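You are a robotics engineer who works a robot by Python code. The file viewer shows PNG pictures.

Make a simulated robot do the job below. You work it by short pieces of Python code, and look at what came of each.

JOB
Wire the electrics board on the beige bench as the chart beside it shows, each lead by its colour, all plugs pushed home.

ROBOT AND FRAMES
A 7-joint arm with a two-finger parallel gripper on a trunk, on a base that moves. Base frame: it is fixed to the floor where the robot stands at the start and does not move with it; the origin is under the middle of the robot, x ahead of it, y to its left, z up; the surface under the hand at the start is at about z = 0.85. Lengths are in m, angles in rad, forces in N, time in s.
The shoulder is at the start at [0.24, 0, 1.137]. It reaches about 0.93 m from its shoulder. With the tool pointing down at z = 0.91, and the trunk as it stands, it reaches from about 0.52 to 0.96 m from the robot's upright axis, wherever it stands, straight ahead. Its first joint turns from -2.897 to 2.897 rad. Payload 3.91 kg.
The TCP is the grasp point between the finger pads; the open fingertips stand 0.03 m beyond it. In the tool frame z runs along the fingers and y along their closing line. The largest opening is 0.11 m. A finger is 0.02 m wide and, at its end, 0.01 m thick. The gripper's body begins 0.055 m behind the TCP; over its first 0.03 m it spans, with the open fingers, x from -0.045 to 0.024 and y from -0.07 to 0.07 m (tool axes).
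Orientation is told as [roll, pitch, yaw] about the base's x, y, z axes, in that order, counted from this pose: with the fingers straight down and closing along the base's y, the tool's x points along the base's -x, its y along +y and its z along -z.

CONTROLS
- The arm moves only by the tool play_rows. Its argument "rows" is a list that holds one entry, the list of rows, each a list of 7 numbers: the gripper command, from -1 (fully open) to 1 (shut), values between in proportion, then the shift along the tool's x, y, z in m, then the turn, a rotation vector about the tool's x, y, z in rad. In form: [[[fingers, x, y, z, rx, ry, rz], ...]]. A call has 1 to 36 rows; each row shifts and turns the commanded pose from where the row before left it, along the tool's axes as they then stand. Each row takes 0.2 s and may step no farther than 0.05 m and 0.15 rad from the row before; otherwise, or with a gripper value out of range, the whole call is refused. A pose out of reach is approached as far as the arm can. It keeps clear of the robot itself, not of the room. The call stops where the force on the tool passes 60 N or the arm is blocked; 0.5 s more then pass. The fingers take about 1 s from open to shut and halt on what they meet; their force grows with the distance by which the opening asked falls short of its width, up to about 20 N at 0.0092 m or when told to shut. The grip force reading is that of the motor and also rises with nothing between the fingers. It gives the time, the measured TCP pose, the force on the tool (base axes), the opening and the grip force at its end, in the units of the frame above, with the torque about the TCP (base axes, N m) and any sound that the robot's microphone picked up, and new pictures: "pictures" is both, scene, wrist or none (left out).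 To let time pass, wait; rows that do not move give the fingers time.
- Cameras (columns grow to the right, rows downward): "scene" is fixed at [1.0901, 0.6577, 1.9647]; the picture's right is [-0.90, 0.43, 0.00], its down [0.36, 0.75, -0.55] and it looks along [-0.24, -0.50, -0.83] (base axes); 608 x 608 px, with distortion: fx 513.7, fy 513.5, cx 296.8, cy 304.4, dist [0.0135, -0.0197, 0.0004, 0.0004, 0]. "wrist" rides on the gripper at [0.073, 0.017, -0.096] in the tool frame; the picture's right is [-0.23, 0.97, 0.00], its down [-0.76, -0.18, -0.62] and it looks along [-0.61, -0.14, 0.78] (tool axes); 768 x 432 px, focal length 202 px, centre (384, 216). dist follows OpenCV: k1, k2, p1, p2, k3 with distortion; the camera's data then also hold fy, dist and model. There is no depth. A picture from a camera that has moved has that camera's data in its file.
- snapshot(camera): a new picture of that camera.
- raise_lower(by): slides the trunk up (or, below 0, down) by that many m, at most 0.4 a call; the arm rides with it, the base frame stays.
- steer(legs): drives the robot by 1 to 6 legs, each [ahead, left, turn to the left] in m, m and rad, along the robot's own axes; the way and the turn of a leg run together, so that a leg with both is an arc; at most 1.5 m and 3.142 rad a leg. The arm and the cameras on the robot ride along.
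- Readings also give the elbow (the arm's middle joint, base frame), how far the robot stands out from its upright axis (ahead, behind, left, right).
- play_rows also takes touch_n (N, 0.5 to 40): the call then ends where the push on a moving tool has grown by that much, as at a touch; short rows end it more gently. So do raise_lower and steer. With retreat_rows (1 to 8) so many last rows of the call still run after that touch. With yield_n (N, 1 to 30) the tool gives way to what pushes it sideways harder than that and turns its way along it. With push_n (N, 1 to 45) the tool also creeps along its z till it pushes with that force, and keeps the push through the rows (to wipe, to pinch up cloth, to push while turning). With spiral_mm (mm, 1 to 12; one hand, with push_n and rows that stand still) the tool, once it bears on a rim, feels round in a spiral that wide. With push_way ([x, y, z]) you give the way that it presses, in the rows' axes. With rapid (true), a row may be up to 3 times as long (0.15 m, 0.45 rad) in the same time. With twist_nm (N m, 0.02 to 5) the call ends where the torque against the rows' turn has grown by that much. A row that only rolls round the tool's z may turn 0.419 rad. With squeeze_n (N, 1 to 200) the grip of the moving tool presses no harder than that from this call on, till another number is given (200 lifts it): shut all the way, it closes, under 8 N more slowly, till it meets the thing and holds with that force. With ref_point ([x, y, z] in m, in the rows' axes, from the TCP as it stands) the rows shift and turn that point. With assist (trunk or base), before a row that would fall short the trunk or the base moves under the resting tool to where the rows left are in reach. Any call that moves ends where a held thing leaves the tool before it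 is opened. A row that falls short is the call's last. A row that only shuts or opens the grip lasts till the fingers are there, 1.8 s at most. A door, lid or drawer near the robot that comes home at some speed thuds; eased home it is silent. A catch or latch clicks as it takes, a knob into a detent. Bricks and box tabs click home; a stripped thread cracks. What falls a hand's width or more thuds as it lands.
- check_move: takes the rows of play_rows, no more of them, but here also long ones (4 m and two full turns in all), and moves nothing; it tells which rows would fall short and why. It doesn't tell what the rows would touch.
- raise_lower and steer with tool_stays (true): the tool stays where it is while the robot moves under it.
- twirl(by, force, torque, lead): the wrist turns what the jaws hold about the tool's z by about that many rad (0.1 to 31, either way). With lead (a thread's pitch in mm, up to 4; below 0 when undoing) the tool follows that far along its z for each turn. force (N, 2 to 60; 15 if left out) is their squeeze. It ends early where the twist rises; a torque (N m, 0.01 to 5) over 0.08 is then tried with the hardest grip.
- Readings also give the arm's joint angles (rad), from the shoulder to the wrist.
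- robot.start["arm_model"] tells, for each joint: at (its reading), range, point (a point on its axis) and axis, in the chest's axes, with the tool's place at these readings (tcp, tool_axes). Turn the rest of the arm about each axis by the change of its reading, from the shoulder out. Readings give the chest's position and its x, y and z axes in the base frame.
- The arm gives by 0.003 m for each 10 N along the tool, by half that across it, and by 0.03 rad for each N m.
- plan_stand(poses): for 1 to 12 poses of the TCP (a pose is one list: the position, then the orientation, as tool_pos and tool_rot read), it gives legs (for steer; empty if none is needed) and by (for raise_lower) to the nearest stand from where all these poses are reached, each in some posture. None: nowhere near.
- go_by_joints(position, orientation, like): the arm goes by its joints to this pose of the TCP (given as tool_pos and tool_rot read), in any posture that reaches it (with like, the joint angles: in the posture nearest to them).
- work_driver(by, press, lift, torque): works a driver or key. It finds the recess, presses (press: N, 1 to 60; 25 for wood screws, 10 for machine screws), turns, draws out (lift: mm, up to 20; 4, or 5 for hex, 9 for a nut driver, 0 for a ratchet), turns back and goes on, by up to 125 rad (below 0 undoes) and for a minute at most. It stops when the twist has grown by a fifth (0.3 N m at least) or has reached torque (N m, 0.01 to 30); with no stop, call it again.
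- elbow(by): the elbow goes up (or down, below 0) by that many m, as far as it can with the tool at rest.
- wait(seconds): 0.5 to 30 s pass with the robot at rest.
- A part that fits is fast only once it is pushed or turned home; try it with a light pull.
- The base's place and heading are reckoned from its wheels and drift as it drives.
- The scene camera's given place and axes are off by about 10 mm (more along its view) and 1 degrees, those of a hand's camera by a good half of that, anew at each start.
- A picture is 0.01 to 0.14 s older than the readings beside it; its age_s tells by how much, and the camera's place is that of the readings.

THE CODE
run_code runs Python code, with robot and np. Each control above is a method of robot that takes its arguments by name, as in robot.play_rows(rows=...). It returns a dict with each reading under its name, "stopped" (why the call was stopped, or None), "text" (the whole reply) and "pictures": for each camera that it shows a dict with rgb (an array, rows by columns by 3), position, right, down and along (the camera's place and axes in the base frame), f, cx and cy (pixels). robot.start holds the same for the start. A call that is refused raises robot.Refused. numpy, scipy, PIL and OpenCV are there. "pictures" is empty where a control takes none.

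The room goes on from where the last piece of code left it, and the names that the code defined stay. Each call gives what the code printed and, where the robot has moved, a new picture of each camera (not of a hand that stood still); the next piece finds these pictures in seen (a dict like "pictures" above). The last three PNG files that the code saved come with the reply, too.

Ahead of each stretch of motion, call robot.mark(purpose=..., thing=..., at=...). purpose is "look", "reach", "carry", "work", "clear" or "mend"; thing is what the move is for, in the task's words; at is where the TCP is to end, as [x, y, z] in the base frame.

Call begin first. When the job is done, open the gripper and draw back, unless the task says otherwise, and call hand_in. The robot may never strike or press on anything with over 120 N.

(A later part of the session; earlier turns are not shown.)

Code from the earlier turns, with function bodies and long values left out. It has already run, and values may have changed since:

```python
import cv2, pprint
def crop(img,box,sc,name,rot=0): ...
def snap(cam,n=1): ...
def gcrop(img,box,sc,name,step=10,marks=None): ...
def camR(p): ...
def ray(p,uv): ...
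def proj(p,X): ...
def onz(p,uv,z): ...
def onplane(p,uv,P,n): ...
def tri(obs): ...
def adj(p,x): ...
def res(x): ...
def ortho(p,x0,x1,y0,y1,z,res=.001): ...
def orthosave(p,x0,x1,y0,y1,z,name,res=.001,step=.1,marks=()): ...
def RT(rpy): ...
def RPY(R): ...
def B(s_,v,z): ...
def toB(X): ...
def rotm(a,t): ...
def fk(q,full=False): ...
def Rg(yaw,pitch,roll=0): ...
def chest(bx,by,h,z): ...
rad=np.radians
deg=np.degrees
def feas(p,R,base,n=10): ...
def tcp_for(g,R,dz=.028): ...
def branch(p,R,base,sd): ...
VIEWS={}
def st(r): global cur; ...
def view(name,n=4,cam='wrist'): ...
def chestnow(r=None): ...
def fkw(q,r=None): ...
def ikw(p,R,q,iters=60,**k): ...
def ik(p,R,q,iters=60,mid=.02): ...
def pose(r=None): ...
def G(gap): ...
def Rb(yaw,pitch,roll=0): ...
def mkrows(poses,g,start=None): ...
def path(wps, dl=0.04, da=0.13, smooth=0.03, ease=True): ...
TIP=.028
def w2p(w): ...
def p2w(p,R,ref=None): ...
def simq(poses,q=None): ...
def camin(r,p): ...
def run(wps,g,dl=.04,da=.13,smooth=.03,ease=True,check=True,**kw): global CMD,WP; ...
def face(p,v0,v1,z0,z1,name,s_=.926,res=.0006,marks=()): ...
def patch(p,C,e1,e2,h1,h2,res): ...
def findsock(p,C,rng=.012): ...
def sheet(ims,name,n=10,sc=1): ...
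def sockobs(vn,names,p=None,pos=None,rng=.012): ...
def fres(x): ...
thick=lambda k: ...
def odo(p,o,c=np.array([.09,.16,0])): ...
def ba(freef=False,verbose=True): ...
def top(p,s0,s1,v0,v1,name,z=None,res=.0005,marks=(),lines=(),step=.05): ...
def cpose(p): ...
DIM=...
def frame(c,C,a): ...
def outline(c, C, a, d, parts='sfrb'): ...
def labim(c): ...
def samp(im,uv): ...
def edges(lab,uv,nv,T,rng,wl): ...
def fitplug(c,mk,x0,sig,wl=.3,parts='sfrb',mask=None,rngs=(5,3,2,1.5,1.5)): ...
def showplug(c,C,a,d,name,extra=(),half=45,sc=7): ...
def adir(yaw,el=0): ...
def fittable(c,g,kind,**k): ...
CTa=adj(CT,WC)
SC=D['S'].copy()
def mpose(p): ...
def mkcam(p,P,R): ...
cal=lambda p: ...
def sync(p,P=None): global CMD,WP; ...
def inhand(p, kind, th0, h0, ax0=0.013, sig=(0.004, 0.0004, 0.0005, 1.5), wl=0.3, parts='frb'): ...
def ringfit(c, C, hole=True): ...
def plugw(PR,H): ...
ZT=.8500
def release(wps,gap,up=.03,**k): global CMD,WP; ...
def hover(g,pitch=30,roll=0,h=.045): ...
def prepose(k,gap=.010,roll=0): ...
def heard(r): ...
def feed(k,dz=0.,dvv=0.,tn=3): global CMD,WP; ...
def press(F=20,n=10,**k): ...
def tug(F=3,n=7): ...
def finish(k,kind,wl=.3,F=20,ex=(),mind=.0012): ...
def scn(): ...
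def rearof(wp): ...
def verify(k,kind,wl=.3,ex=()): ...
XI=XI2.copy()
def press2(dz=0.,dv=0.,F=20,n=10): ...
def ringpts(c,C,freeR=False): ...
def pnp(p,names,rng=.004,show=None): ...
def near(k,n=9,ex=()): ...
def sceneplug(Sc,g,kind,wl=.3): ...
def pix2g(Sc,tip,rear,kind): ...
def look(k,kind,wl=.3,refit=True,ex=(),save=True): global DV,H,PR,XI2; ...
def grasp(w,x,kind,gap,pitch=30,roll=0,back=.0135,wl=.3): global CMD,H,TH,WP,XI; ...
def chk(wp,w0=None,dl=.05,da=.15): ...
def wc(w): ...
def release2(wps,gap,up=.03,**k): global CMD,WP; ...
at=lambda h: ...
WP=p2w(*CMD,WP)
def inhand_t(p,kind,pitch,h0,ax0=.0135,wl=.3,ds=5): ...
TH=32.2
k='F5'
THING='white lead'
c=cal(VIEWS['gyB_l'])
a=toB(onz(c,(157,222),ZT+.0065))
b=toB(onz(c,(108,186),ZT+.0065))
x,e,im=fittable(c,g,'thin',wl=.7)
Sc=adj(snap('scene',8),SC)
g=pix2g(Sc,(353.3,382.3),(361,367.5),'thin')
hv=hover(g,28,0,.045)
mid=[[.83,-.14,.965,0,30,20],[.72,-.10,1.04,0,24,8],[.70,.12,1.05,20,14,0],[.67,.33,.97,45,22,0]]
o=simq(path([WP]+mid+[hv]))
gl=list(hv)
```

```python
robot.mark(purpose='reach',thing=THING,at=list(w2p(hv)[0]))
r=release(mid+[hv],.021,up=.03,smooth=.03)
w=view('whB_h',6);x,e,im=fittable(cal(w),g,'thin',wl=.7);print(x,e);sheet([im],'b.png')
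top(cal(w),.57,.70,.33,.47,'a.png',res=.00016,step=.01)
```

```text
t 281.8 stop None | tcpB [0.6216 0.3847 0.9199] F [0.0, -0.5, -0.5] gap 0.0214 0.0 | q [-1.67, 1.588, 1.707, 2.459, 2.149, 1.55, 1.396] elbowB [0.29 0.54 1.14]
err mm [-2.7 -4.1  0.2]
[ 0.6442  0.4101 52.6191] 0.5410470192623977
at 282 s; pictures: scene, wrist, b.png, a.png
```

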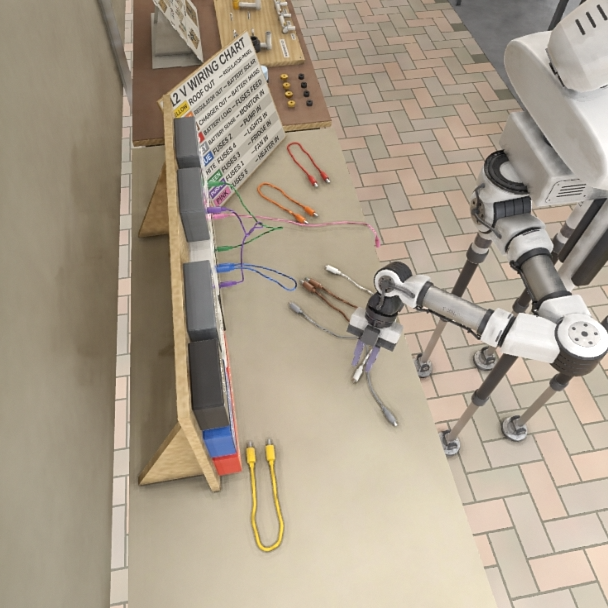

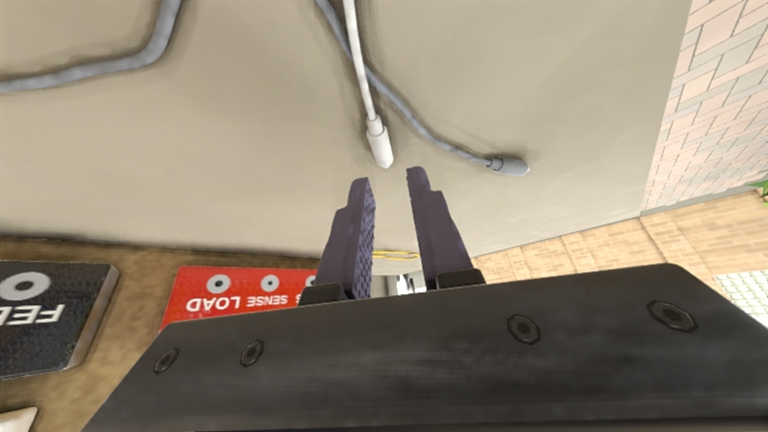

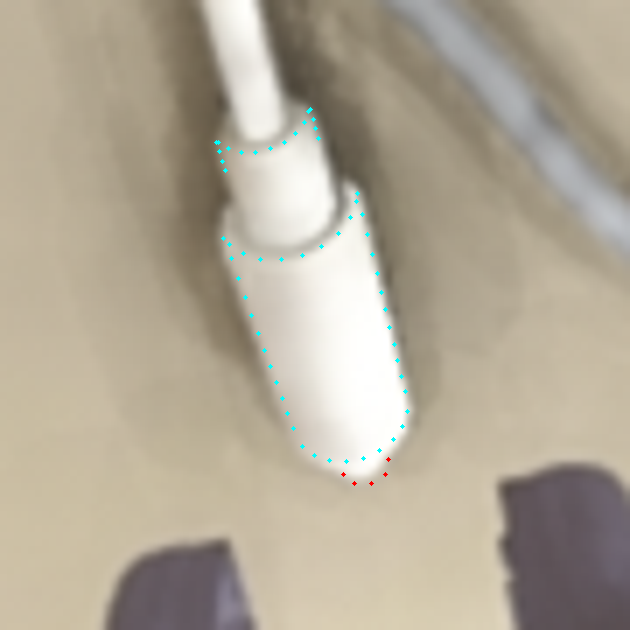

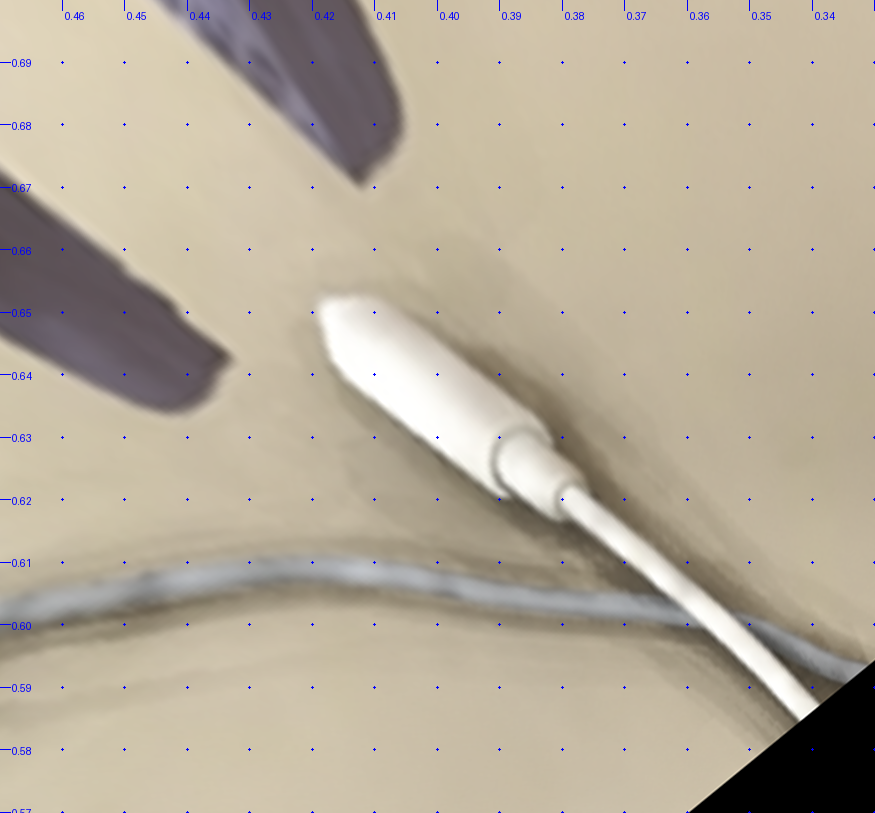

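```python
w=grasp(w,x,'thin',.021,pitch=30,wl=.7)
k='F4';RO=30;pre=prepose(k,roll=RO);print(pre)
wp1=[[.645,.385,ZT+.06,50,28,0],[.655,.30,1.08,30,25,0],[.68,.16,1.23,5,36,0],[.715,.05,1.285,-12,44,0],[.80,-.06,1.20,-15,40,6]]
wp2=[[.825,-.105,1.05,-8,33,22],[.835,-.08,.94,0,TH,RO],[.86,pre[1],pre[2],0,TH,RO]]
o=simq(path([WP]+wp1+wp2));print(o[:,7].max(),o[:,1].max(),o[:,3].max(),o[:,5].max());chk(wp1+wp2)
```

```text
t 285.3 stop stopped in row 15: the force on the tool changed by as much as was asked; the commanded pose now lies on the row's line, as far along as the tool got | tcpB [0.6267 0.3909 0.8812] F [0.0, -0.9, -0.4] gap 0.0214 0.0 | q [-1.651, 1.564, 1.817, 2.44, 2.281, 1.518, 1.361] elbowB [0.29 0.54 1.12]
tip height 0.007 expected 0.0065
t 286.0 stop None | tcpB [0.6267 0.3909 0.8812] F [0.9, -0.5, -0.2] gap 0.0124 20.4 | q [-1.651, 1.564, 1.817, 2.44, 2.281, 1.518, 1.361] elbowB [0.29 0.54 1.12]
inhand [ 0.0155  0.0001 -0.0006 27.7637] 0.54 WP [ 0.6353  0.4024  0.8566 52.6948 30.0083  0.181 ]
[np.float64(0.8955635347481267), np.float64(-0.058738804104446145), np.float64(0.9086677724678588), 0, np.float64(30.008299453598198), 30]
4.4619599352459557e-13 2.0673519463252545 2.4612291088733085 1.7217631850960609
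22 every row is in reach
at 286 s; pictures: scene, wrist, a.png
```

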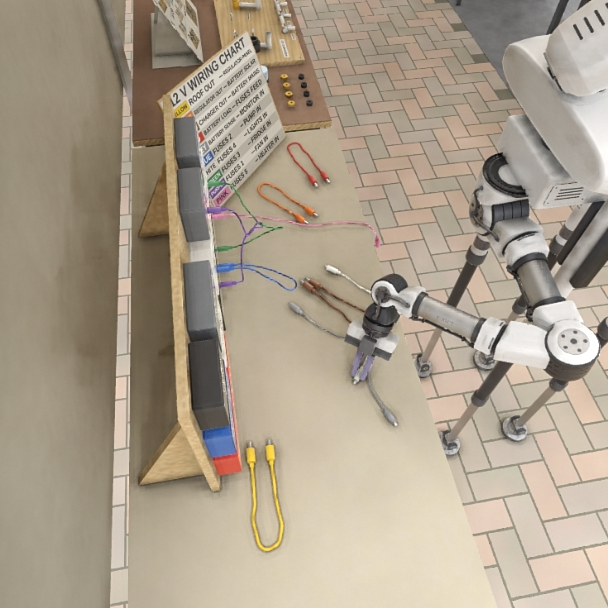

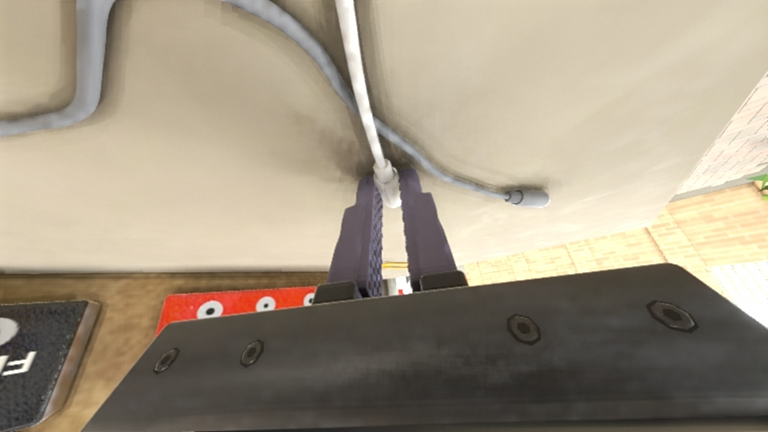

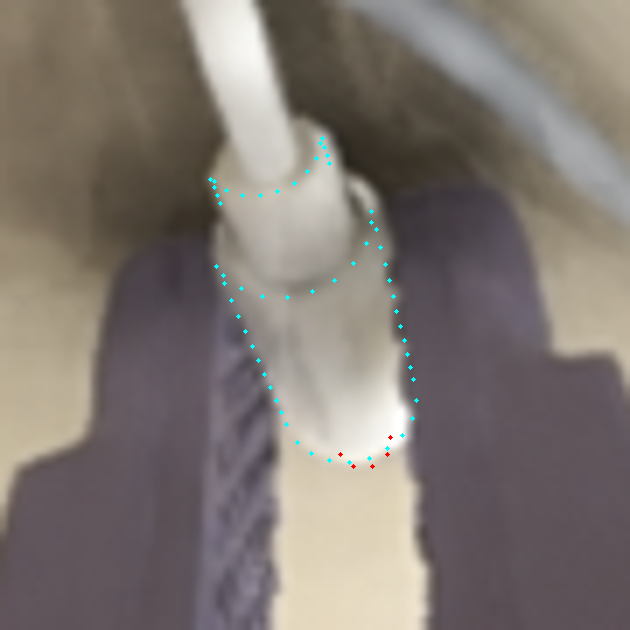

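```python
def inhand_r(p,kind,pitch,h0,ax0=.0135,wl=.3,ds=3):
    d=DIM[kind];c=dict(CTa);c['rgb']=p['rgb']
    def hh(x):
        dl=rad(pitch-x[3]);return x[1]+max(dl*(d['L']-x[0]),-dl*x[0])
    def mk(x):
        t=rad(x[3]);a=np.array([-np.cos(t),0,np.sin(t)]);up=np.array([-np.sin(t),0,-np.cos(t)])
        return np.array([0,x[2],TIP])+a*x[0]+up*hh(x),a,d
    x,e=fitplug(c,mk,[ax0,h0,0,pitch],np.array([.004,.00003,.0003,ds]),wl=wl,parts='frb')
    return np.array([x[0],hh(x),x[2],x[3]]),e,showplug(c,*mk(x),None),mk(x)
w8=view('wh8',10)
X2,e,im,H2=inhand_r(w8,'thin',WP[4],.0000,wl=.7);print(X2,e,XI)
sheet([im],'b.png')
XI=(XI+X2)/2;XI,e,im,H=inhand(w8,'thin',XI[3],XI[1],XI[0],sig=(.004,.00003,.0003,.3),wl=.7);TH=(XI[3]+30)/2;print(XI,TH)
pre=prepose(k,roll=RO)
robot.mark(purpose='carry',thing=THING,at=list(w2p(pre)[0]))
r=run(wp1,1,dl=.028,da=.12,smooth=.03)
Sc=adj(snap('scene',2),SC);top(Sc,.45,.95,-.25,.55,'a.png',res=.0007)
```

```text
[ 0.0147  0.0006 -0.0005 27.8233] 0.5326306751098596 [ 0.0155  0.0001 -0.0006 27.7637]
[ 0.0151  0.0004 -0.0005 27.7918] 28.895883114191953
t 292.1 stop None | tcpB [ 0.7776 -0.0595  1.2215] F [-0.5, -0.5, 0.2] gap 0.0124 20.0 | q [-0.48, 1.941, 1.173, 1.857, 1.787, 1.634, 2.039] elbowB [0.6  0.3  1.27]
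err mm [-4.5 -2.   0.2] mrad [-3. -4. -3.]
at 292 s; pictures: scene, wrist, b.png, a.png
```

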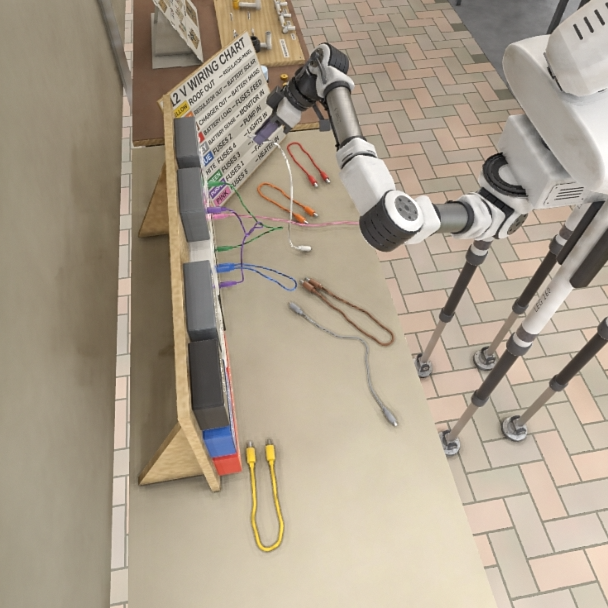

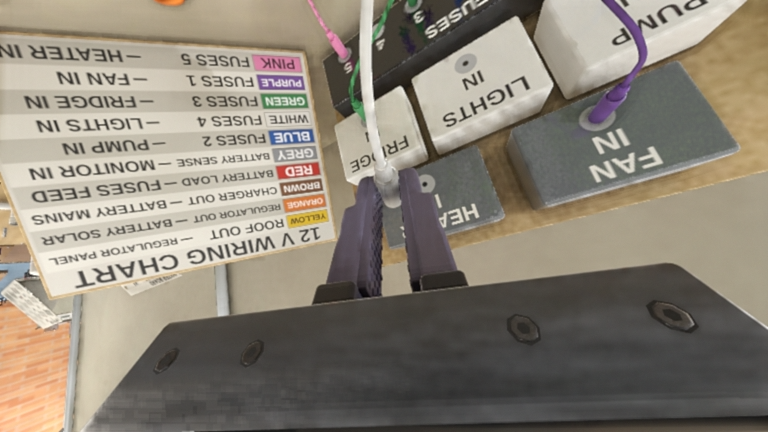

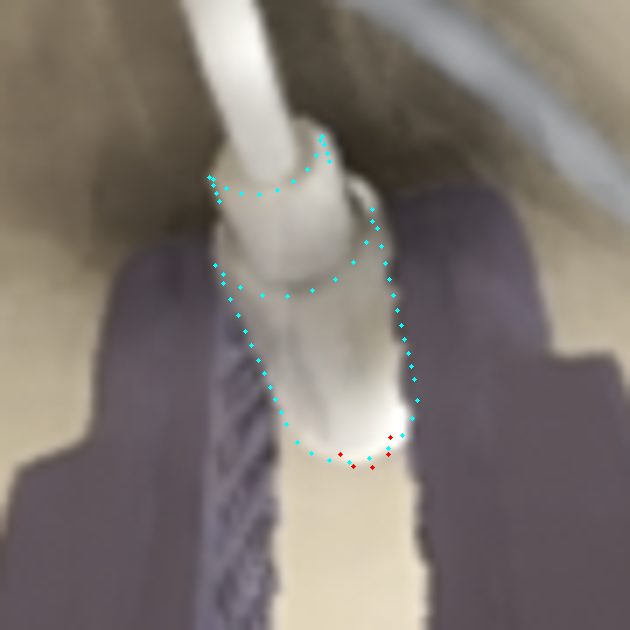

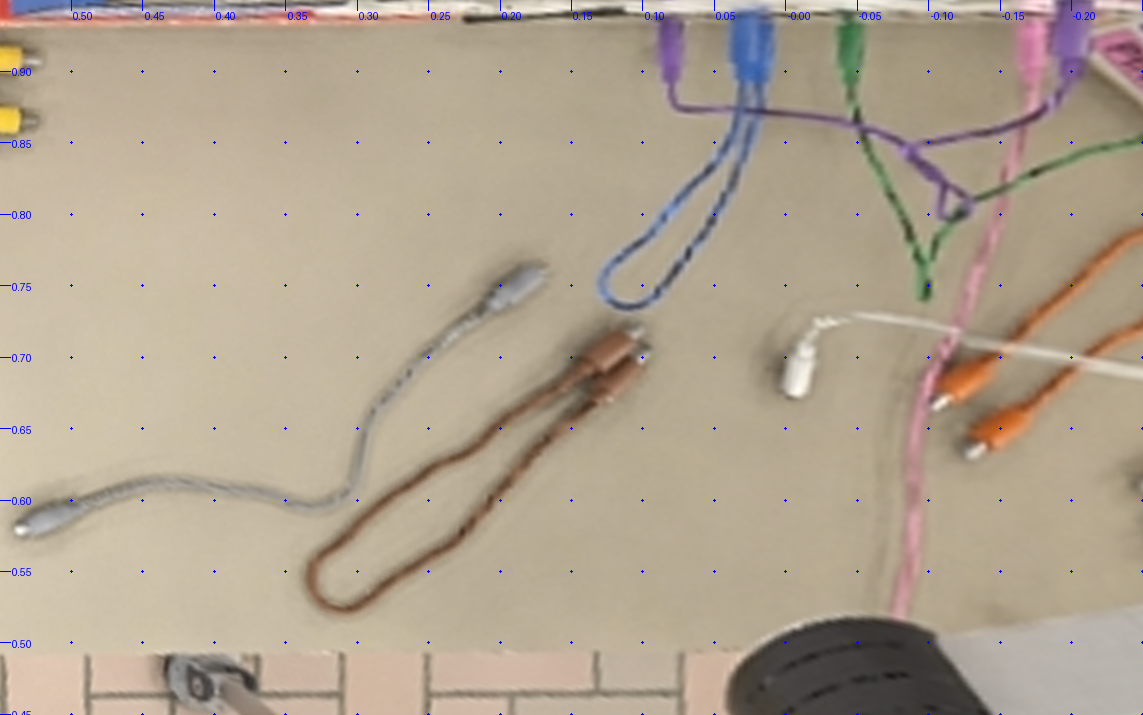

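```python
wp=[[.815,-.15,1.16,-28,36,5],[.825,-.17,1.06,-30,32,10],[.835,-.11,.975,-22,30,22],[.845,-.07,.93,-8,TH,RO],[.865,pre[1],pre[2],0,TH,RO]]
o=simq(path([WP]+wp));print(o[:,7].max(),o[:,6].max())
r=run(wp,1,dl=.025,da=.12,smooth=.02)
w=look(k,'thin',.7);Sc=adj(snap('scene',2),SC);top(Sc,.45,.95,-.25,.45,'b.png',res=.0007)
```

```text
1.4573492891245264e-12 2.2276817802749522
t 296.1 stop None | tcpB [ 0.848  -0.0717  0.9283] F [0.5, 0.0, 0.1] gap 0.0124 20.1 | q [-0.089, 1.688, 1.812, 1.496, 2.037, 1.73, 1.88] elbowB [0.65 0.18 1.16]
err mm [-3.5 -0.5 -1.8] mrad [ 4. -3. -0.]
pnp d mm [0.5 0.7 1.1] mrad [-0.8 -0.4 -0.2] {'F4': (36, 0.2), 'F3': (51, 0.2), 'F2': (49, 0.1), 'F1': (33, 0.2), 'FEED': (32, 0.2)}
inhand change [-0.3 -0.   0.3 -1.7] 0.58 | tip-socket mm [-43.7  -0.5   0.3] shoulder [-53.4  -0.2  -0.1] axis [ 0.9987 -0.025   0.0454]
at 296 s; pictures: scene, wrist, a.png, b.png
```

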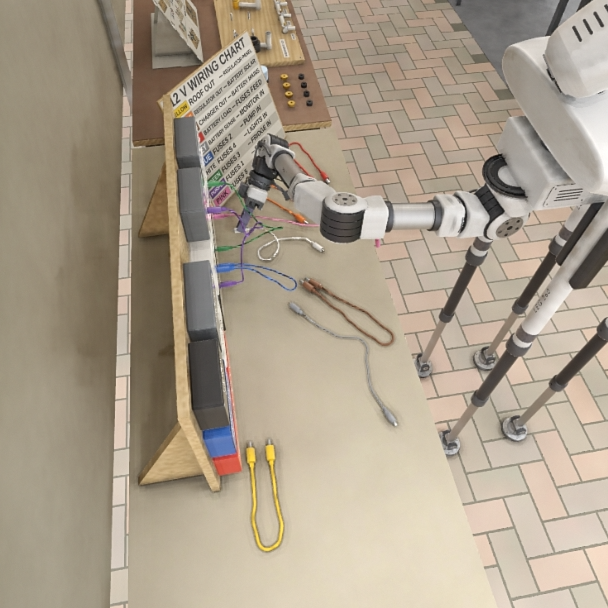

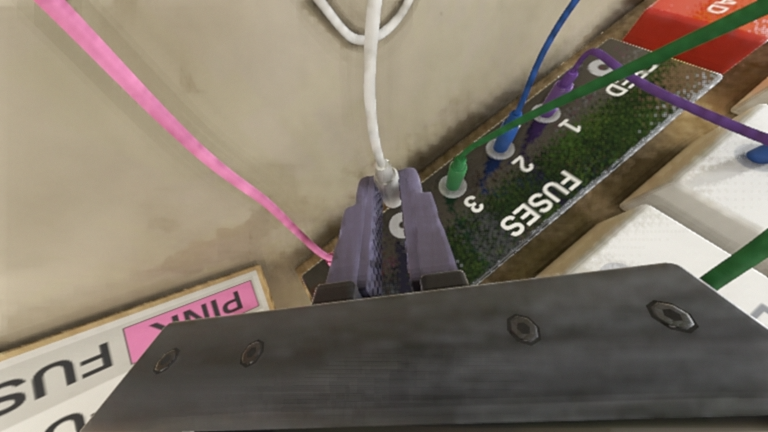

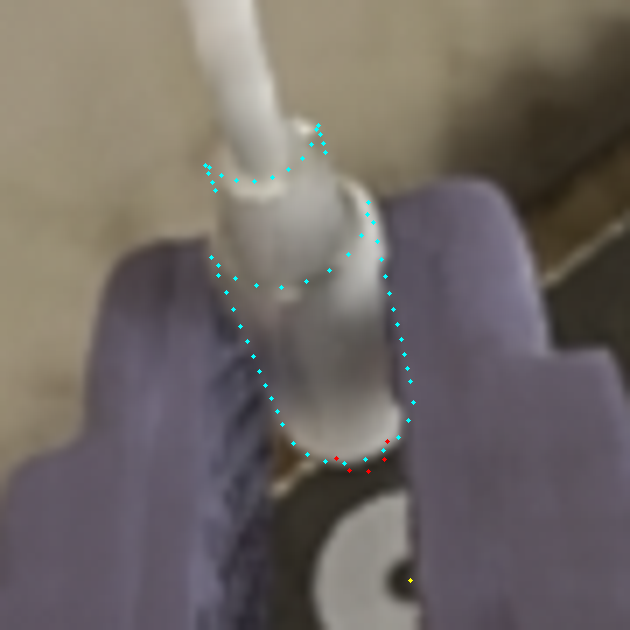

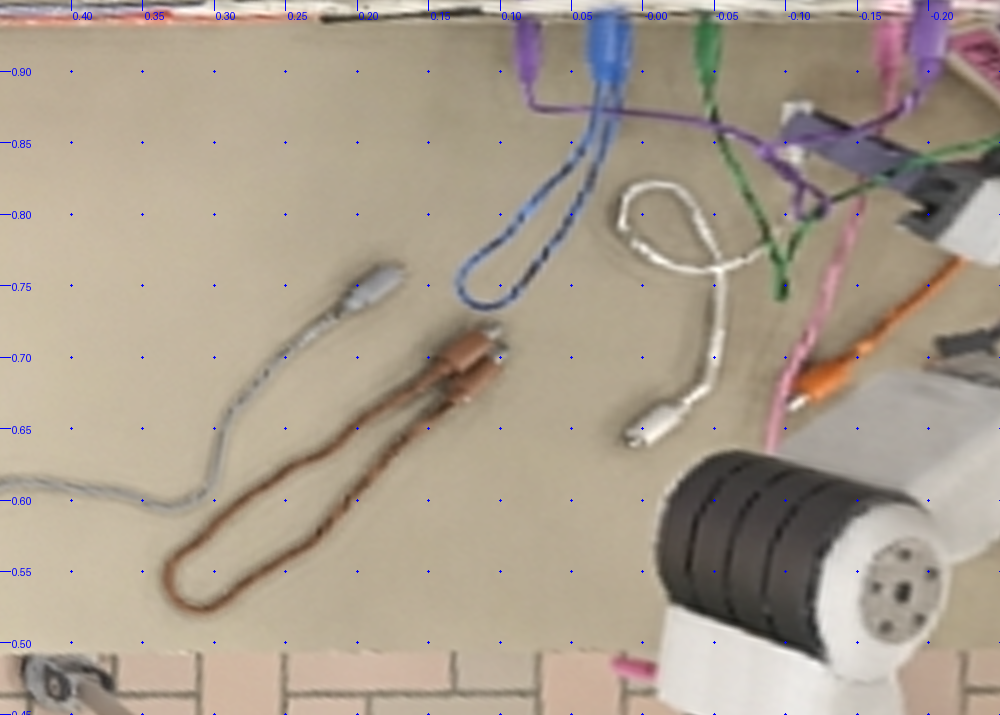

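```python
pre=prepose(k,roll=RO)
r=run([pre],1,dl=.012,smooth=0,touch_n=5)
w=look(k,'thin',.7)
if not r['stopped'] and abs(DV[1:]).max()<.004:
    r=feed(k,dz=0.)
    ok=finish(k,'thin',.7,mind=.0003)
```

```text
t 297.9 stop None | tcpB [ 0.8829 -0.0731  0.931 ] F [-0.7, 0.1, -0.2] gap 0.0124 19.9 | q [-0.065, 1.665, 1.803, 1.365, 2.065, 1.682, 1.969] elbowB [0.65 0.17 1.16]
err mm [ 0.  -2.   1.7] mrad [-3. -1. -4.]
pnp d mm [-0.4  0.5  0.2] mrad [-1.1 -0.1  0.3] {'F4': (25, 0.5), 'F5': (14, 0.2), 'F3': (54, 0.2), 'F2': (54, 0.2), 'LIGHTS': (13, 0.6), 'F1': (52, 0.3), 'FEED': (68, 0.2)}
inhand change [-0.3  0.   0.3 -1.4] 0.52 | tip-socket mm [-10.   -1.1   0.8] shoulder [-19.7  -0.9   0.4] axis [ 0.9989 -0.0248  0.0398]
t 300.1 stop stopped in row 9: the force on the tool changed by as much as was asked; the commanded pose now lies on the row's line, as far along as the tool got | tcpB [ 0.8935 -0.0722  0.9322] F [-0.8, -0.4, -0.4] gap 0.0125 19.6 | q [-0.054, 1.662, 1.808, 1.323, 2.066, 1.663, 1.995] elbowB [0.65 0.16 1.15]
pnp d mm [ 0.3  1.  -0.8] mrad [-0.   0.2 -0. ] {'F4': (17, 0.5), 'F5': (26, 0.2), 'F3': (53, 0.1), 'F2': (53, 0.2), 'LIGHTS': (14, 0.6), 'F1': (51, 0.3), 'FEED': (51, 0.2)}
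inhand change [-0.5  0.   0.3 -2.2] 0.5 | tip-socket mm [ 0.8 -0.6  1. ] shoulder [-8.8 -0.3  0.5] axis [ 0.9981 -0.032   0.0523]
t 302.3 stop None | tcpB [ 0.9025 -0.0716  0.9305] F [-18.6, 8.4, 2.6] gap 0.0125 20.3 | q [-0.033, 1.656, 1.812, 1.26, 2.058, 1.651, 2.033] elbowB [0.65 0.16 1.15]
  press: F [-20.2   3.1   2.6] heard snap []
pnp d mm [0.8 0.7 0.1] mrad [-0.1  0.5  0.8] {'F5': (34, 0.2), 'F3': (53, 0.1), 'F2': (50, 0.3), 'LIGHTS': (17, 0.7), 'F1': (43, 0.3)}
inhand change [-0.5  0.   0.3 -2.2] 0.53 | tip-socket mm [10.  -0.7  0.8] shoulder [ 0.4 -0.4  0.4] axis [ 0.9989 -0.025   0.0396]
t 303.9 stop None | tcpB [ 0.9008 -0.0708  0.9303] F [1.9, -3.5, -0.8] gap 0.0125 20.2 | q [-0.047, 1.663, 1.813, 1.297, 2.068, 1.648, 2.012] elbowB [0.65 0.16 1.16]
  pull: F [ 2.8 -2.9 -0.8] heard None
pnp d mm [ 0.4  0.2 -0.5] mrad [-1.   0.3  0.7] {'F5': (32, 0.2), 'F3': (56, 0.2), 'F2': (54, 0.3), 'LIGHTS': (14, 0.7), 'F1': (47, 0.3)}
inhand change [-0.5  0.   0.4 -2.5] 0.51 | tip-socket mm [ 8.5 -0.6  1. ] shoulder [-1.2 -0.3  0.4] axis [ 0.9976 -0.0373  0.0589]
F4 HOLDS
at 304 s; pictures: scene, wrist, a.png
```

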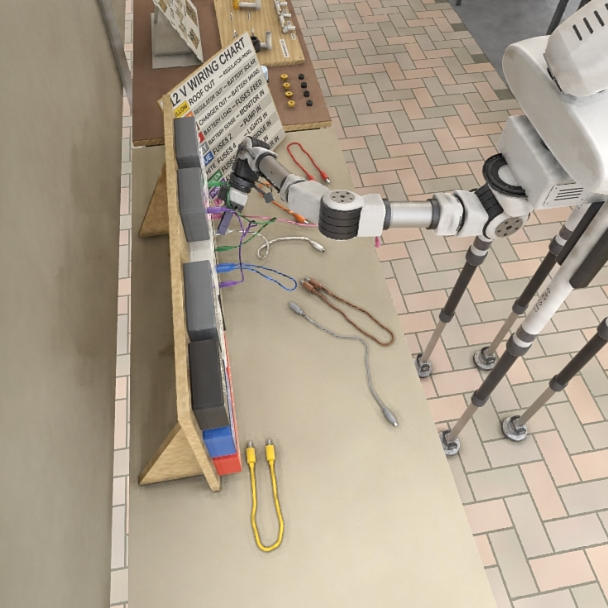

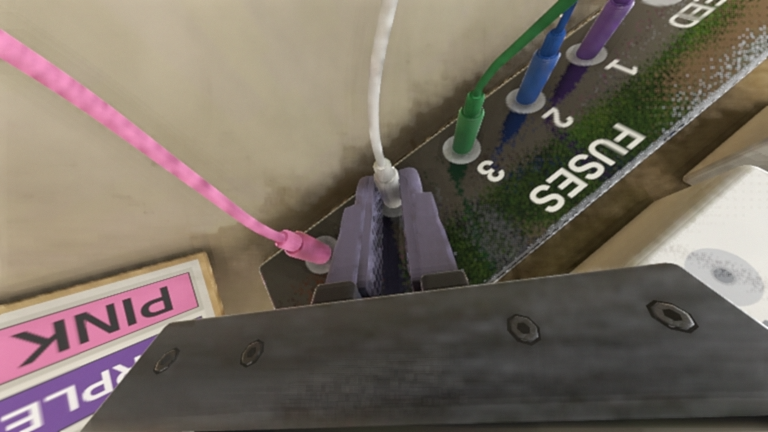

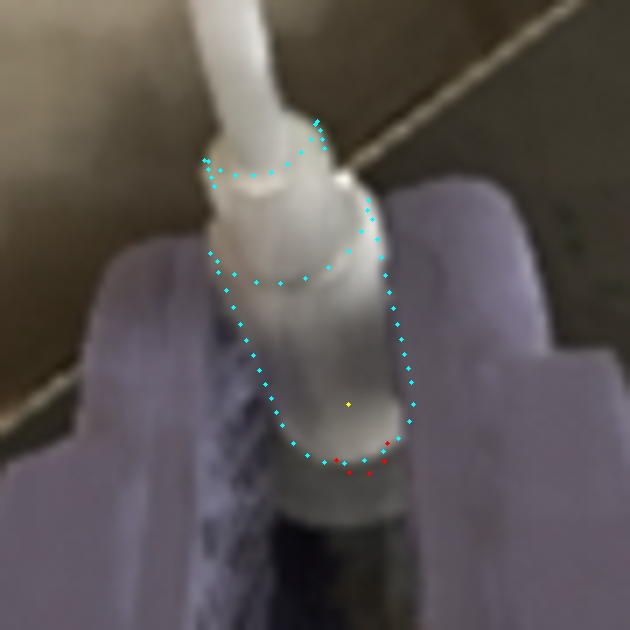

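```python
Sc=adj(snap('scene',8),SC);gcrop(Sc['rgb'],(245,215,345,275),11,'b.png',5)
g=pix2g(Sc,(324.3,250),(311,242.2),'thin');print(g)
hv=hover(g,30,0,.045)
mid=[[.835,-.10,.965,0,29,28],[.75,-.085,.99,35,24,10],[.68,-.045,.95,95,27,0]]
o=simq(path([WP]+mid+[hv]));print(o[:,7].max(),o[-1].round(2))
robot.mark(purpose='reach',thing=THING,at=list(w2p(hv)[0]))
r=release(mid+[hv],.024,up=.03,smooth=.025)
w=view('whA_h',6);x,e,im=fittable(cal(w),g,'thin',wl=.7);print(x,e);sheet([im],'a.png')
```

```text
(np.float64(0.6424574137020237), np.float64(0.0005782512699660696), np.float64(132.42186177184928))
4.646271599984292e-13 [-0.25  1.79  1.85  1.71  1.11  1.72 -0.54  0.    0.64  0.24  1.2 ]
t 309.8 stop None | tcpB [ 0.6627 -0.0228  0.9188] F [0.6, -0.4, 0.7] gap 0.0239 0.1 | q [-0.253, 1.796, 1.861, 1.709, 1.101, 1.709, -0.546] elbowB [0.64 0.23 1.2 ]
err mm [-0.7 -0.5 -0.4]
[  0.6415   0.0025 127.4732] 0.6345672536284428
at 310 s; pictures: scene, wrist, b.png, a.png
```

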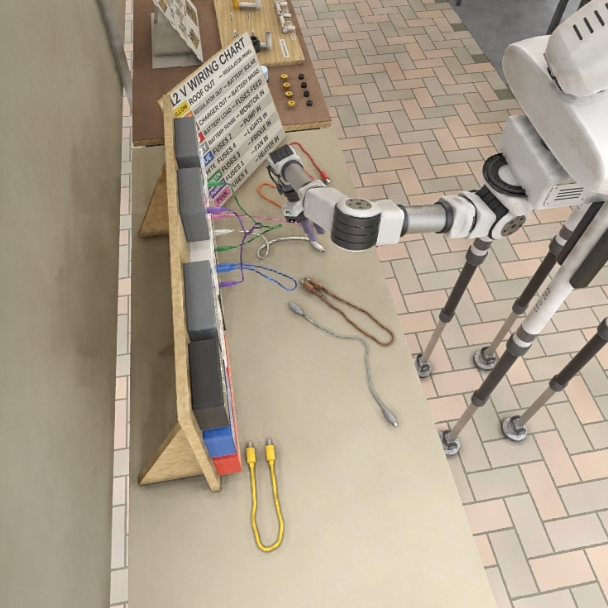

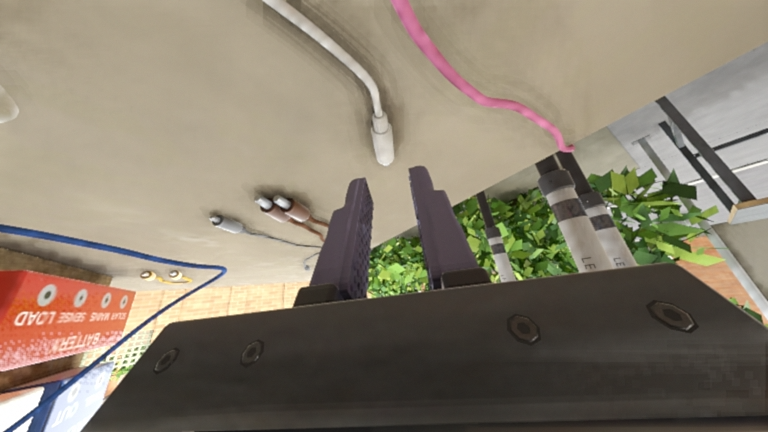

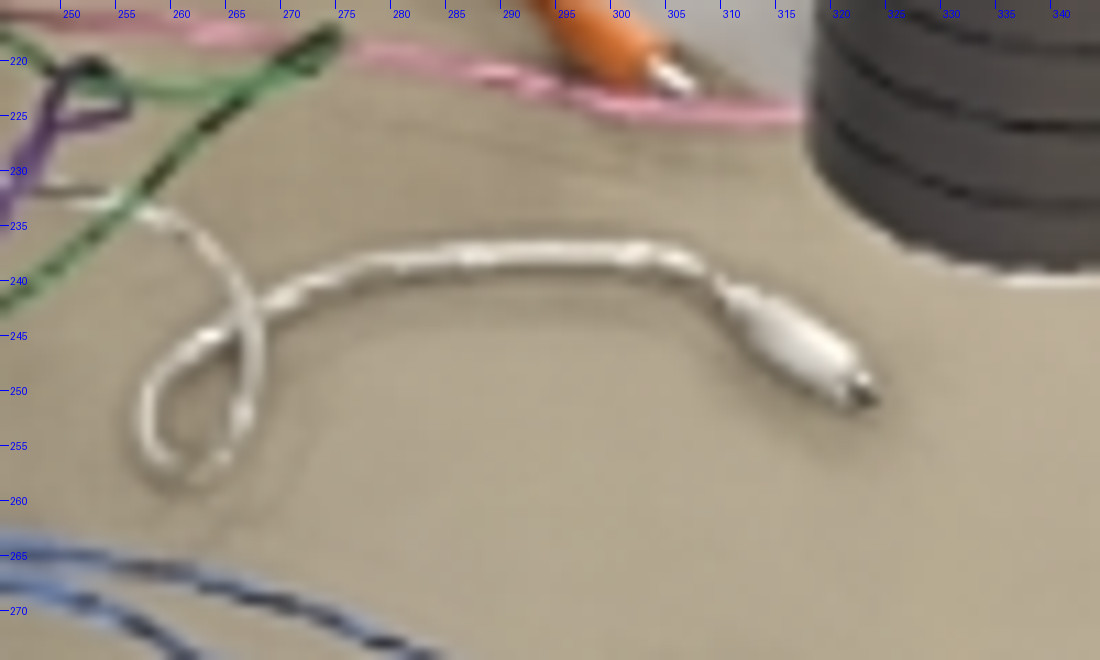

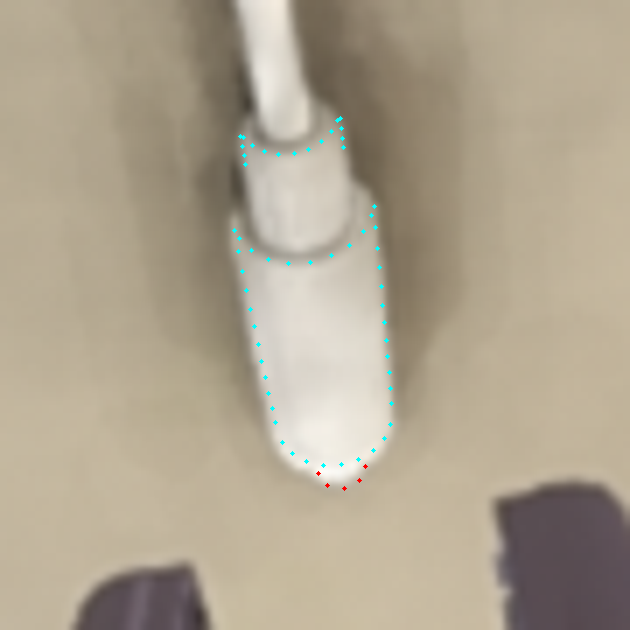

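```python
def refine(kind,wl=.3):
    global XI,H,TH
    w8=view('r%d'%len(VIEWS),8);p=WP[4]
    X2,e,im,H2=inhand_r(w8,kind,p,DIM[kind]['r']-(.002*np.cos(rad(p))+.0095*np.sin(rad(p)))+.0001,wl=wl);print('rest-fit',X2,round(e,2))
    X=(XI+X2)/2;XI,e,im,H=inhand(w8,kind,X[3],X[1],X[0],sig=(.004,.00003,.0003,.3),wl=wl);TH=(2*XI[3]+p)/3;print('XI',XI,'TH',TH);sheet([im],'a.png')
w=grasp(w,x,'thin',.024,pitch=30,wl=.7)
refine('thin',.7)
k='LIGHTS';RO=15;pre=prepose(k,roll=RO);print(pre)
wp=[[.655,-.01,ZT+.06,120,30,0],[.69,0,1.0,70,28,0],[.75,.01,1.075,20,28,8],[.83,.03,1.065,0,TH,RO],[.87,pre[1],pre[2]+.003,0,TH,RO],pre]
o=simq(path([WP]+wp));print(o[:,7].max(),o[:,1].max(),o[:,3].max(),o[:,5].max());chk(wp)
```

```text
t 313.4 stop stopped in row 15: the force on the tool changed by as much as was asked; the commanded pose now lies on the row's line, as far along as the tool got | tcpB [ 0.6568 -0.0207  0.8808] F [0.3, 0.2, 0.5] gap 0.0239 0.0 | q [-0.236, 1.747, 1.915, 1.731, 1.187, 1.672, -0.489] elbowB [0.64 0.23 1.18]
tip height 0.0066 expected 0.0065
t 314.1 stop None | tcpB [ 0.6567 -0.0208  0.8808] F [0.0, -0.1, 0.5] gap 0.0129 19.9 | q [-0.236, 1.747, 1.915, 1.731, 1.185, 1.672, -0.489] elbowB [0.64 0.23 1.18]
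inhand [ 0.0134  0.0001 -0.0003 26.5471] 0.54 WP [  0.6484  -0.0092   0.8565 127.2125  30.1702  -0.0143]
rest-fit [ 0.0116  0.0012 -0.0001 26.8807] 0.53
XI [ 0.0125  0.0006 -0.0002 26.695 ] TH 27.853369071665995
[np.float64(0.8983961635871844), np.float64(0.030478788319171904), np.float64(1.0380468097173305), 0, np.float64(27.853369071665995), 15]
3.8650723874194046e-13 2.0066741313510543 1.948546062243922 1.8181687075438695
18 every row is in reach
at 314 s; pictures: scene, wrist, a.png
```

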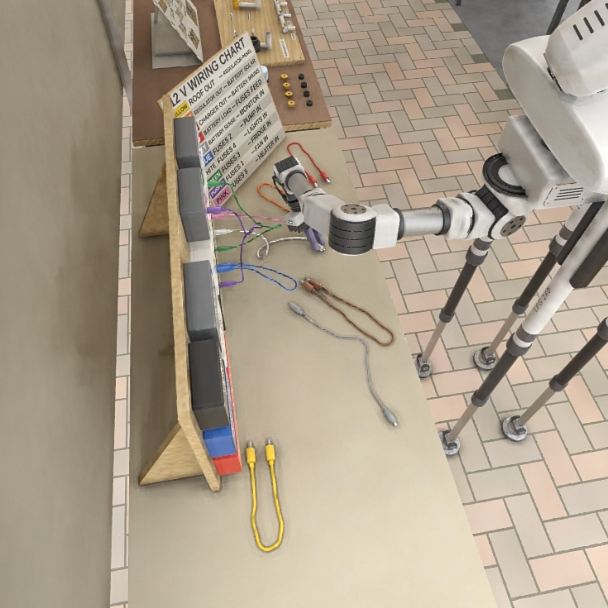

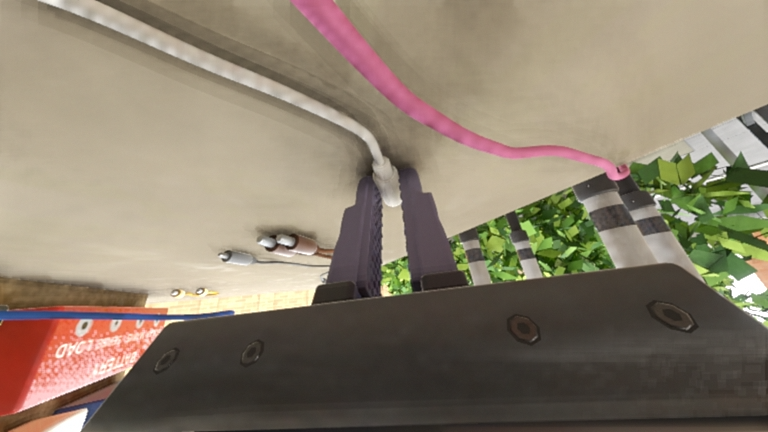

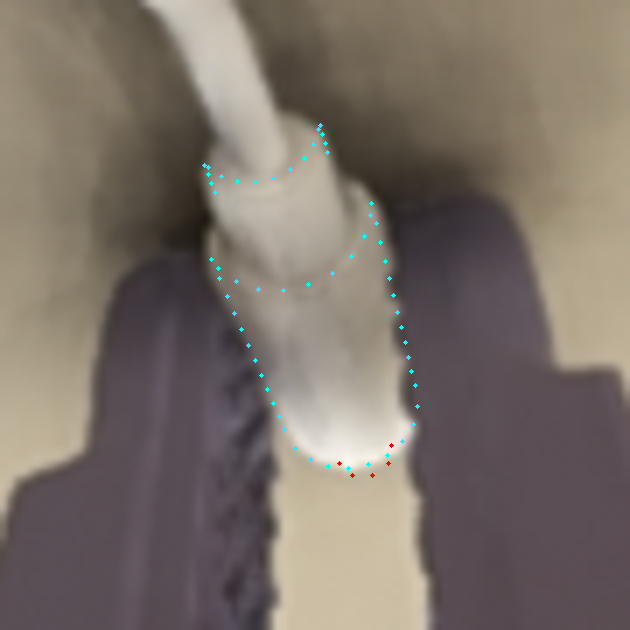

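```python
robot.mark(purpose='carry',thing=THING,at=list(w2p(pre)[0]))
r=run(wp[:-1],1,dl=.028,da=.13,smooth=.02)
if not r['stopped']:
    r=run([pre],1,dl=.012,smooth=0,touch_n=5)
w=look(k,'thin',.7)
```

```text
t 318.8 stop None | tcpB [0.8563 0.0261 1.0643] F [-0.2, -0.3, 0.3] gap 0.0128 20.0 | q [-0.485, 1.901, 1.588, 1.716, 1.791, 1.567, 1.963] elbowB [0.61 0.31 1.25]
err mm [-0.6  2.  -0.7] mrad [-2. -2.  4.]
t 320.3 stop None | tcpB [0.8847 0.0244 1.0618] F [0.0, 0.7, 0.5] gap 0.0128 20.1 | q [-0.447, 1.887, 1.613, 1.613, 1.805, 1.543, 2.025] elbowB [0.61 0.29 1.25]
err mm [-0.6  0.4 -0.2] mrad [-2. -2.  4.]
pnp d mm [-0.1  1.1  0.9] mrad [-1.   4.2  0.6] {'LIGHTS': (15, 3.6), 'F3': (37, 0.2), 'F2': (40, 0.1), 'FRIDGE': (33, 0.4), 'PUMP': (32, 0.3), 'F4': (48, 0.2), 'F1': (33, 0.3)}
inhand change [0.1 0.  0.  0.8] 0.57 | tip-socket mm [-10.3   2.    0.1] shoulder [-20.    2.    0.1] axis [1.     0.003  0.0046]
at 320 s; pictures: scene, wrist, a.png
```

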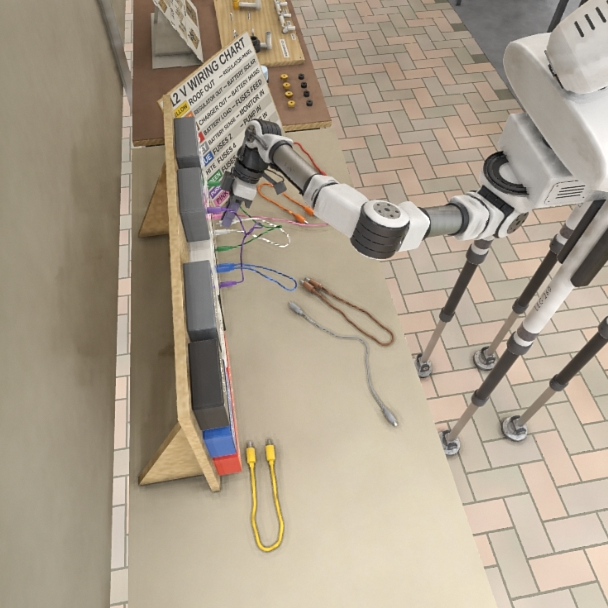

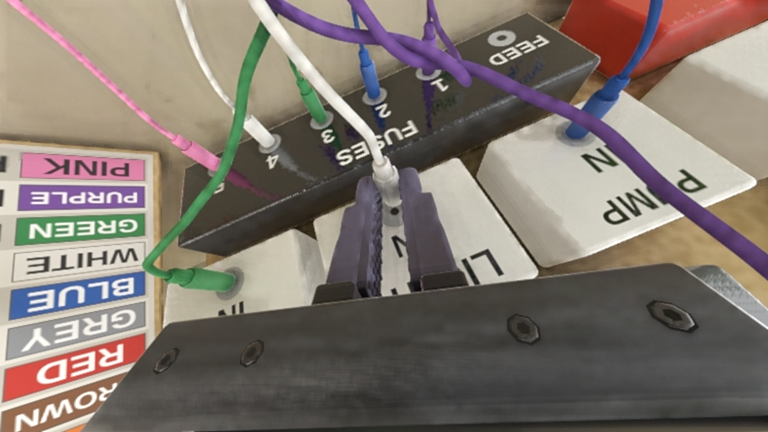

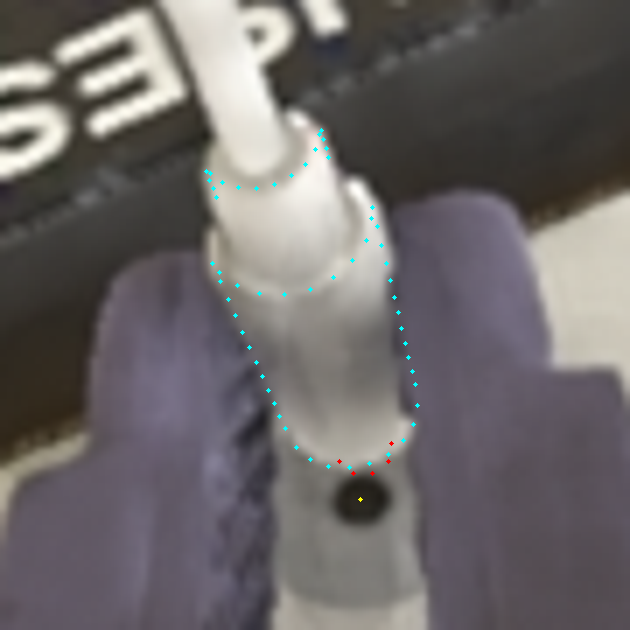

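```python
w=look(k,'thin',.7,ex=('LIGHTS',))
r=feed(k,dz=0.,dvv=-.0003)
ok=finish(k,'thin',.7,mind=.0003,ex=('LIGHTS',))
```

```text
pnp d mm [-0.1  1.2  1. ] mrad [-1.4  4.9  0.1] {'F3': (37, 0.2), 'F2': (41, 0.2), 'FRIDGE': (33, 0.3), 'PUMP': (32, 0.3), 'F4': (48, 0.2), 'F1': (33, 0.3)}
inhand change [0.2 0.  0.  0.8] 0.57 | tip-socket mm [-10.2   2.2   0.2] shoulder [-19.9   2.1   0.2] axis [1.     0.0025 0.0037]
t 322.8 stop stopped in row 10: the force on the tool changed by as much as was asked; the commanded pose now lies on the row's line, as far along as the tool got | tcpB [0.8957 0.0216 1.0623] F [-0.2, 0.9, 0.5] gap 0.0128 19.8 | q [-0.426, 1.881, 1.623, 1.566, 1.808, 1.534, 2.051] elbowB [0.61 0.29 1.24]
pnp d mm [ 0.3  2.1 -0.2] mrad [-0.6  3.2 -0.3] {'F3': (29, 0.2), 'F2': (40, 0.1), 'FRIDGE': (43, 0.3), 'PUMP': (40, 0.2), 'F4': (48, 0.2), 'F1': (40, 0.2), 'F5': (37, 0.2)}
inhand change [0.3 0.  0.  0.8] 0.58 | tip-socket mm [ 1.5  0.2 -0.5] shoulder [-8.2  0.2 -0.6] axis [1.     0.002  0.0047]
t 324.9 stop None | tcpB [0.906  0.0235 1.0628] F [-17.2, 6.7, 2.9] gap 0.0128 20.0 | q [-0.4, 1.874, 1.632, 1.503, 1.794, 1.536, 2.091] elbowB [0.62 0.28 1.24]
  press: F [-18.4   1.9   2.9] heard snap []
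pnp d mm [ 0.1  0.5 -0.2] mrad [ 0.4  2.6 -0.5] {'F3': (34, 0.2), 'F2': (44, 0.2), 'FRIDGE': (38, 0.3), 'PUMP': (39, 0.3), 'F4': (45, 0.2), 'F1': (44, 0.2), 'F5': (44, 0.2)}
inhand change [-0.1  0.   0.1 -3.7] 0.58 | tip-socket mm [ 9.6 -0.4  1.5] shoulder [-0.1 -0.3  0.9] axis [ 0.998  -0.0153  0.0612]
t 326.5 stop None | tcpB [0.9046 0.0238 1.0616] F [1.7, -1.3, 2.1] gap 0.0128 20.0 | q [-0.414, 1.88, 1.63, 1.534, 1.81, 1.525, 2.068] elbowB [0.62 0.28 1.24]
  pull: F [ 2.  -0.8  2.1] heard None
pnp d mm [-0.4  0.4  0.7] mrad [-0.4  5.3 -0.2] {'F3': (31, 0.1), 'F2': (40, 0.1), 'FRIDGE': (35, 0.3), 'PUMP': (40, 0.2), 'F4': (45, 0.2), 'F1': (44, 0.2), 'F5': (36, 0.1)}
inhand change [ 0.4  0.  -0.3 -1.4] 0.57 | tip-socket mm [ 9.3 -0.5  0.7] shoulder [-0.4 -0.4  0.3] axis [ 0.999  -0.0097  0.0438]
LIGHTS HOLDS
at 327 s; pictures: scene, wrist, a.png
```

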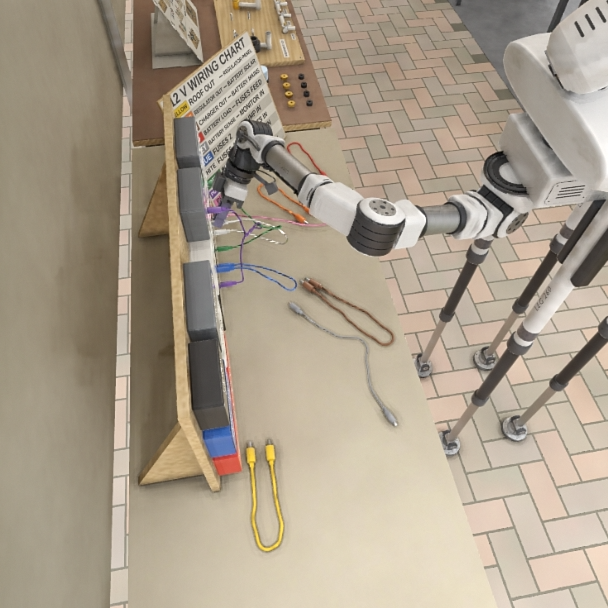

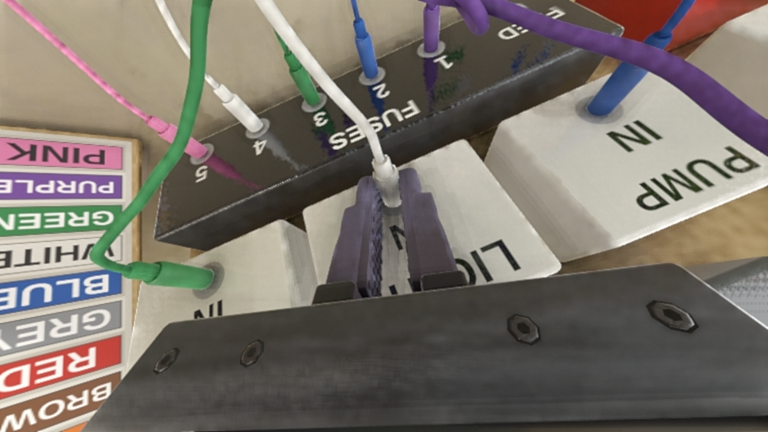

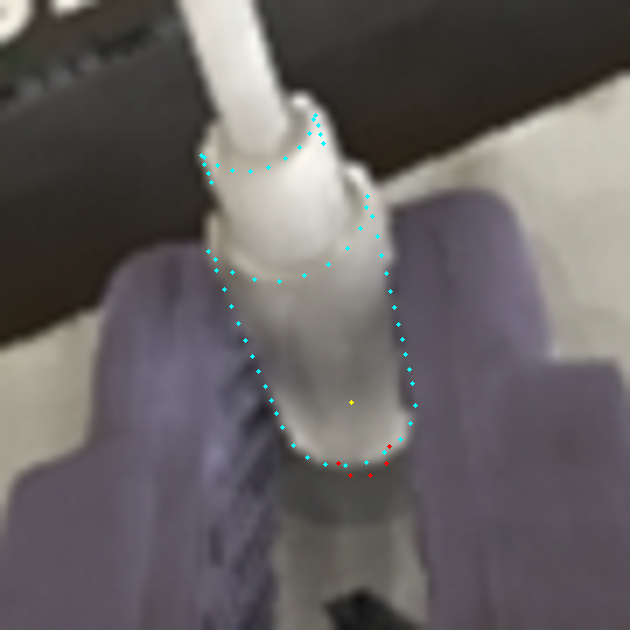

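```python
ks=[k_ for k_ in VIEWS];print(ks[-14:])
def pinkmask(im):
    hsv=cv2.cvtColor(im,cv2.COLOR_RGB2HSV).astype(int);return ((hsv[...,0]>150)&(hsv[...,0]<176)&(hsv[...,1]>80)).astype(np.uint8)
va=VIEWS['whA_h'];vb=VIEWS[[k_ for k_ in ks if k_.startswith('r')][-1]]
ca,cb=cal(va),cal(vb)
from scipy import ndimage as ndi
ma,mb=pinkmask(va['rgb']),pinkmask(vb['rgb'])
da=ndi.distance_transform_edt(ma).astype(np.float32)
for u in range(340,630,20):
    ys=np.nonzero(mb[:200,u])[0]
    if len(ys)==0:continue
    y=ys.mean();best=[]
    for z in np.arange(.83,.92,.0005):
        X=onz(cb,(u,y),z);q=proj(ca,X)
        if 0<=q[0]<767 and 0<=q[1]<431:best.append((ndi.map_coordinates(da,[[q[1]],[q[0]]],order=1)[0],z))
    best=np.array(best);wt=best[:,0]**2
    if wt.sum()>0:z=(best[:,1]*wt).sum()/wt.sum();print(u,round(y),toB(onz(cb,(u,y),z)))
```

```text
['wh8', 'i76', 'i77', 'i78', 'i79', 'i80', 'whA_h', 'g82', 'r83', 'i84', 'i85', 'i86', 'i87', 'i88']
Traceback (most recent call last):
  File "code120", line 16, in <module>
    best=np.array(best);wt=best[:,0]**2
                           ~~~~^^^^^
IndexError: too many indices for array: array is 1-dimensional, but 2 were indexed
at 327 s; pictures: none, as the robot has not moved
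```

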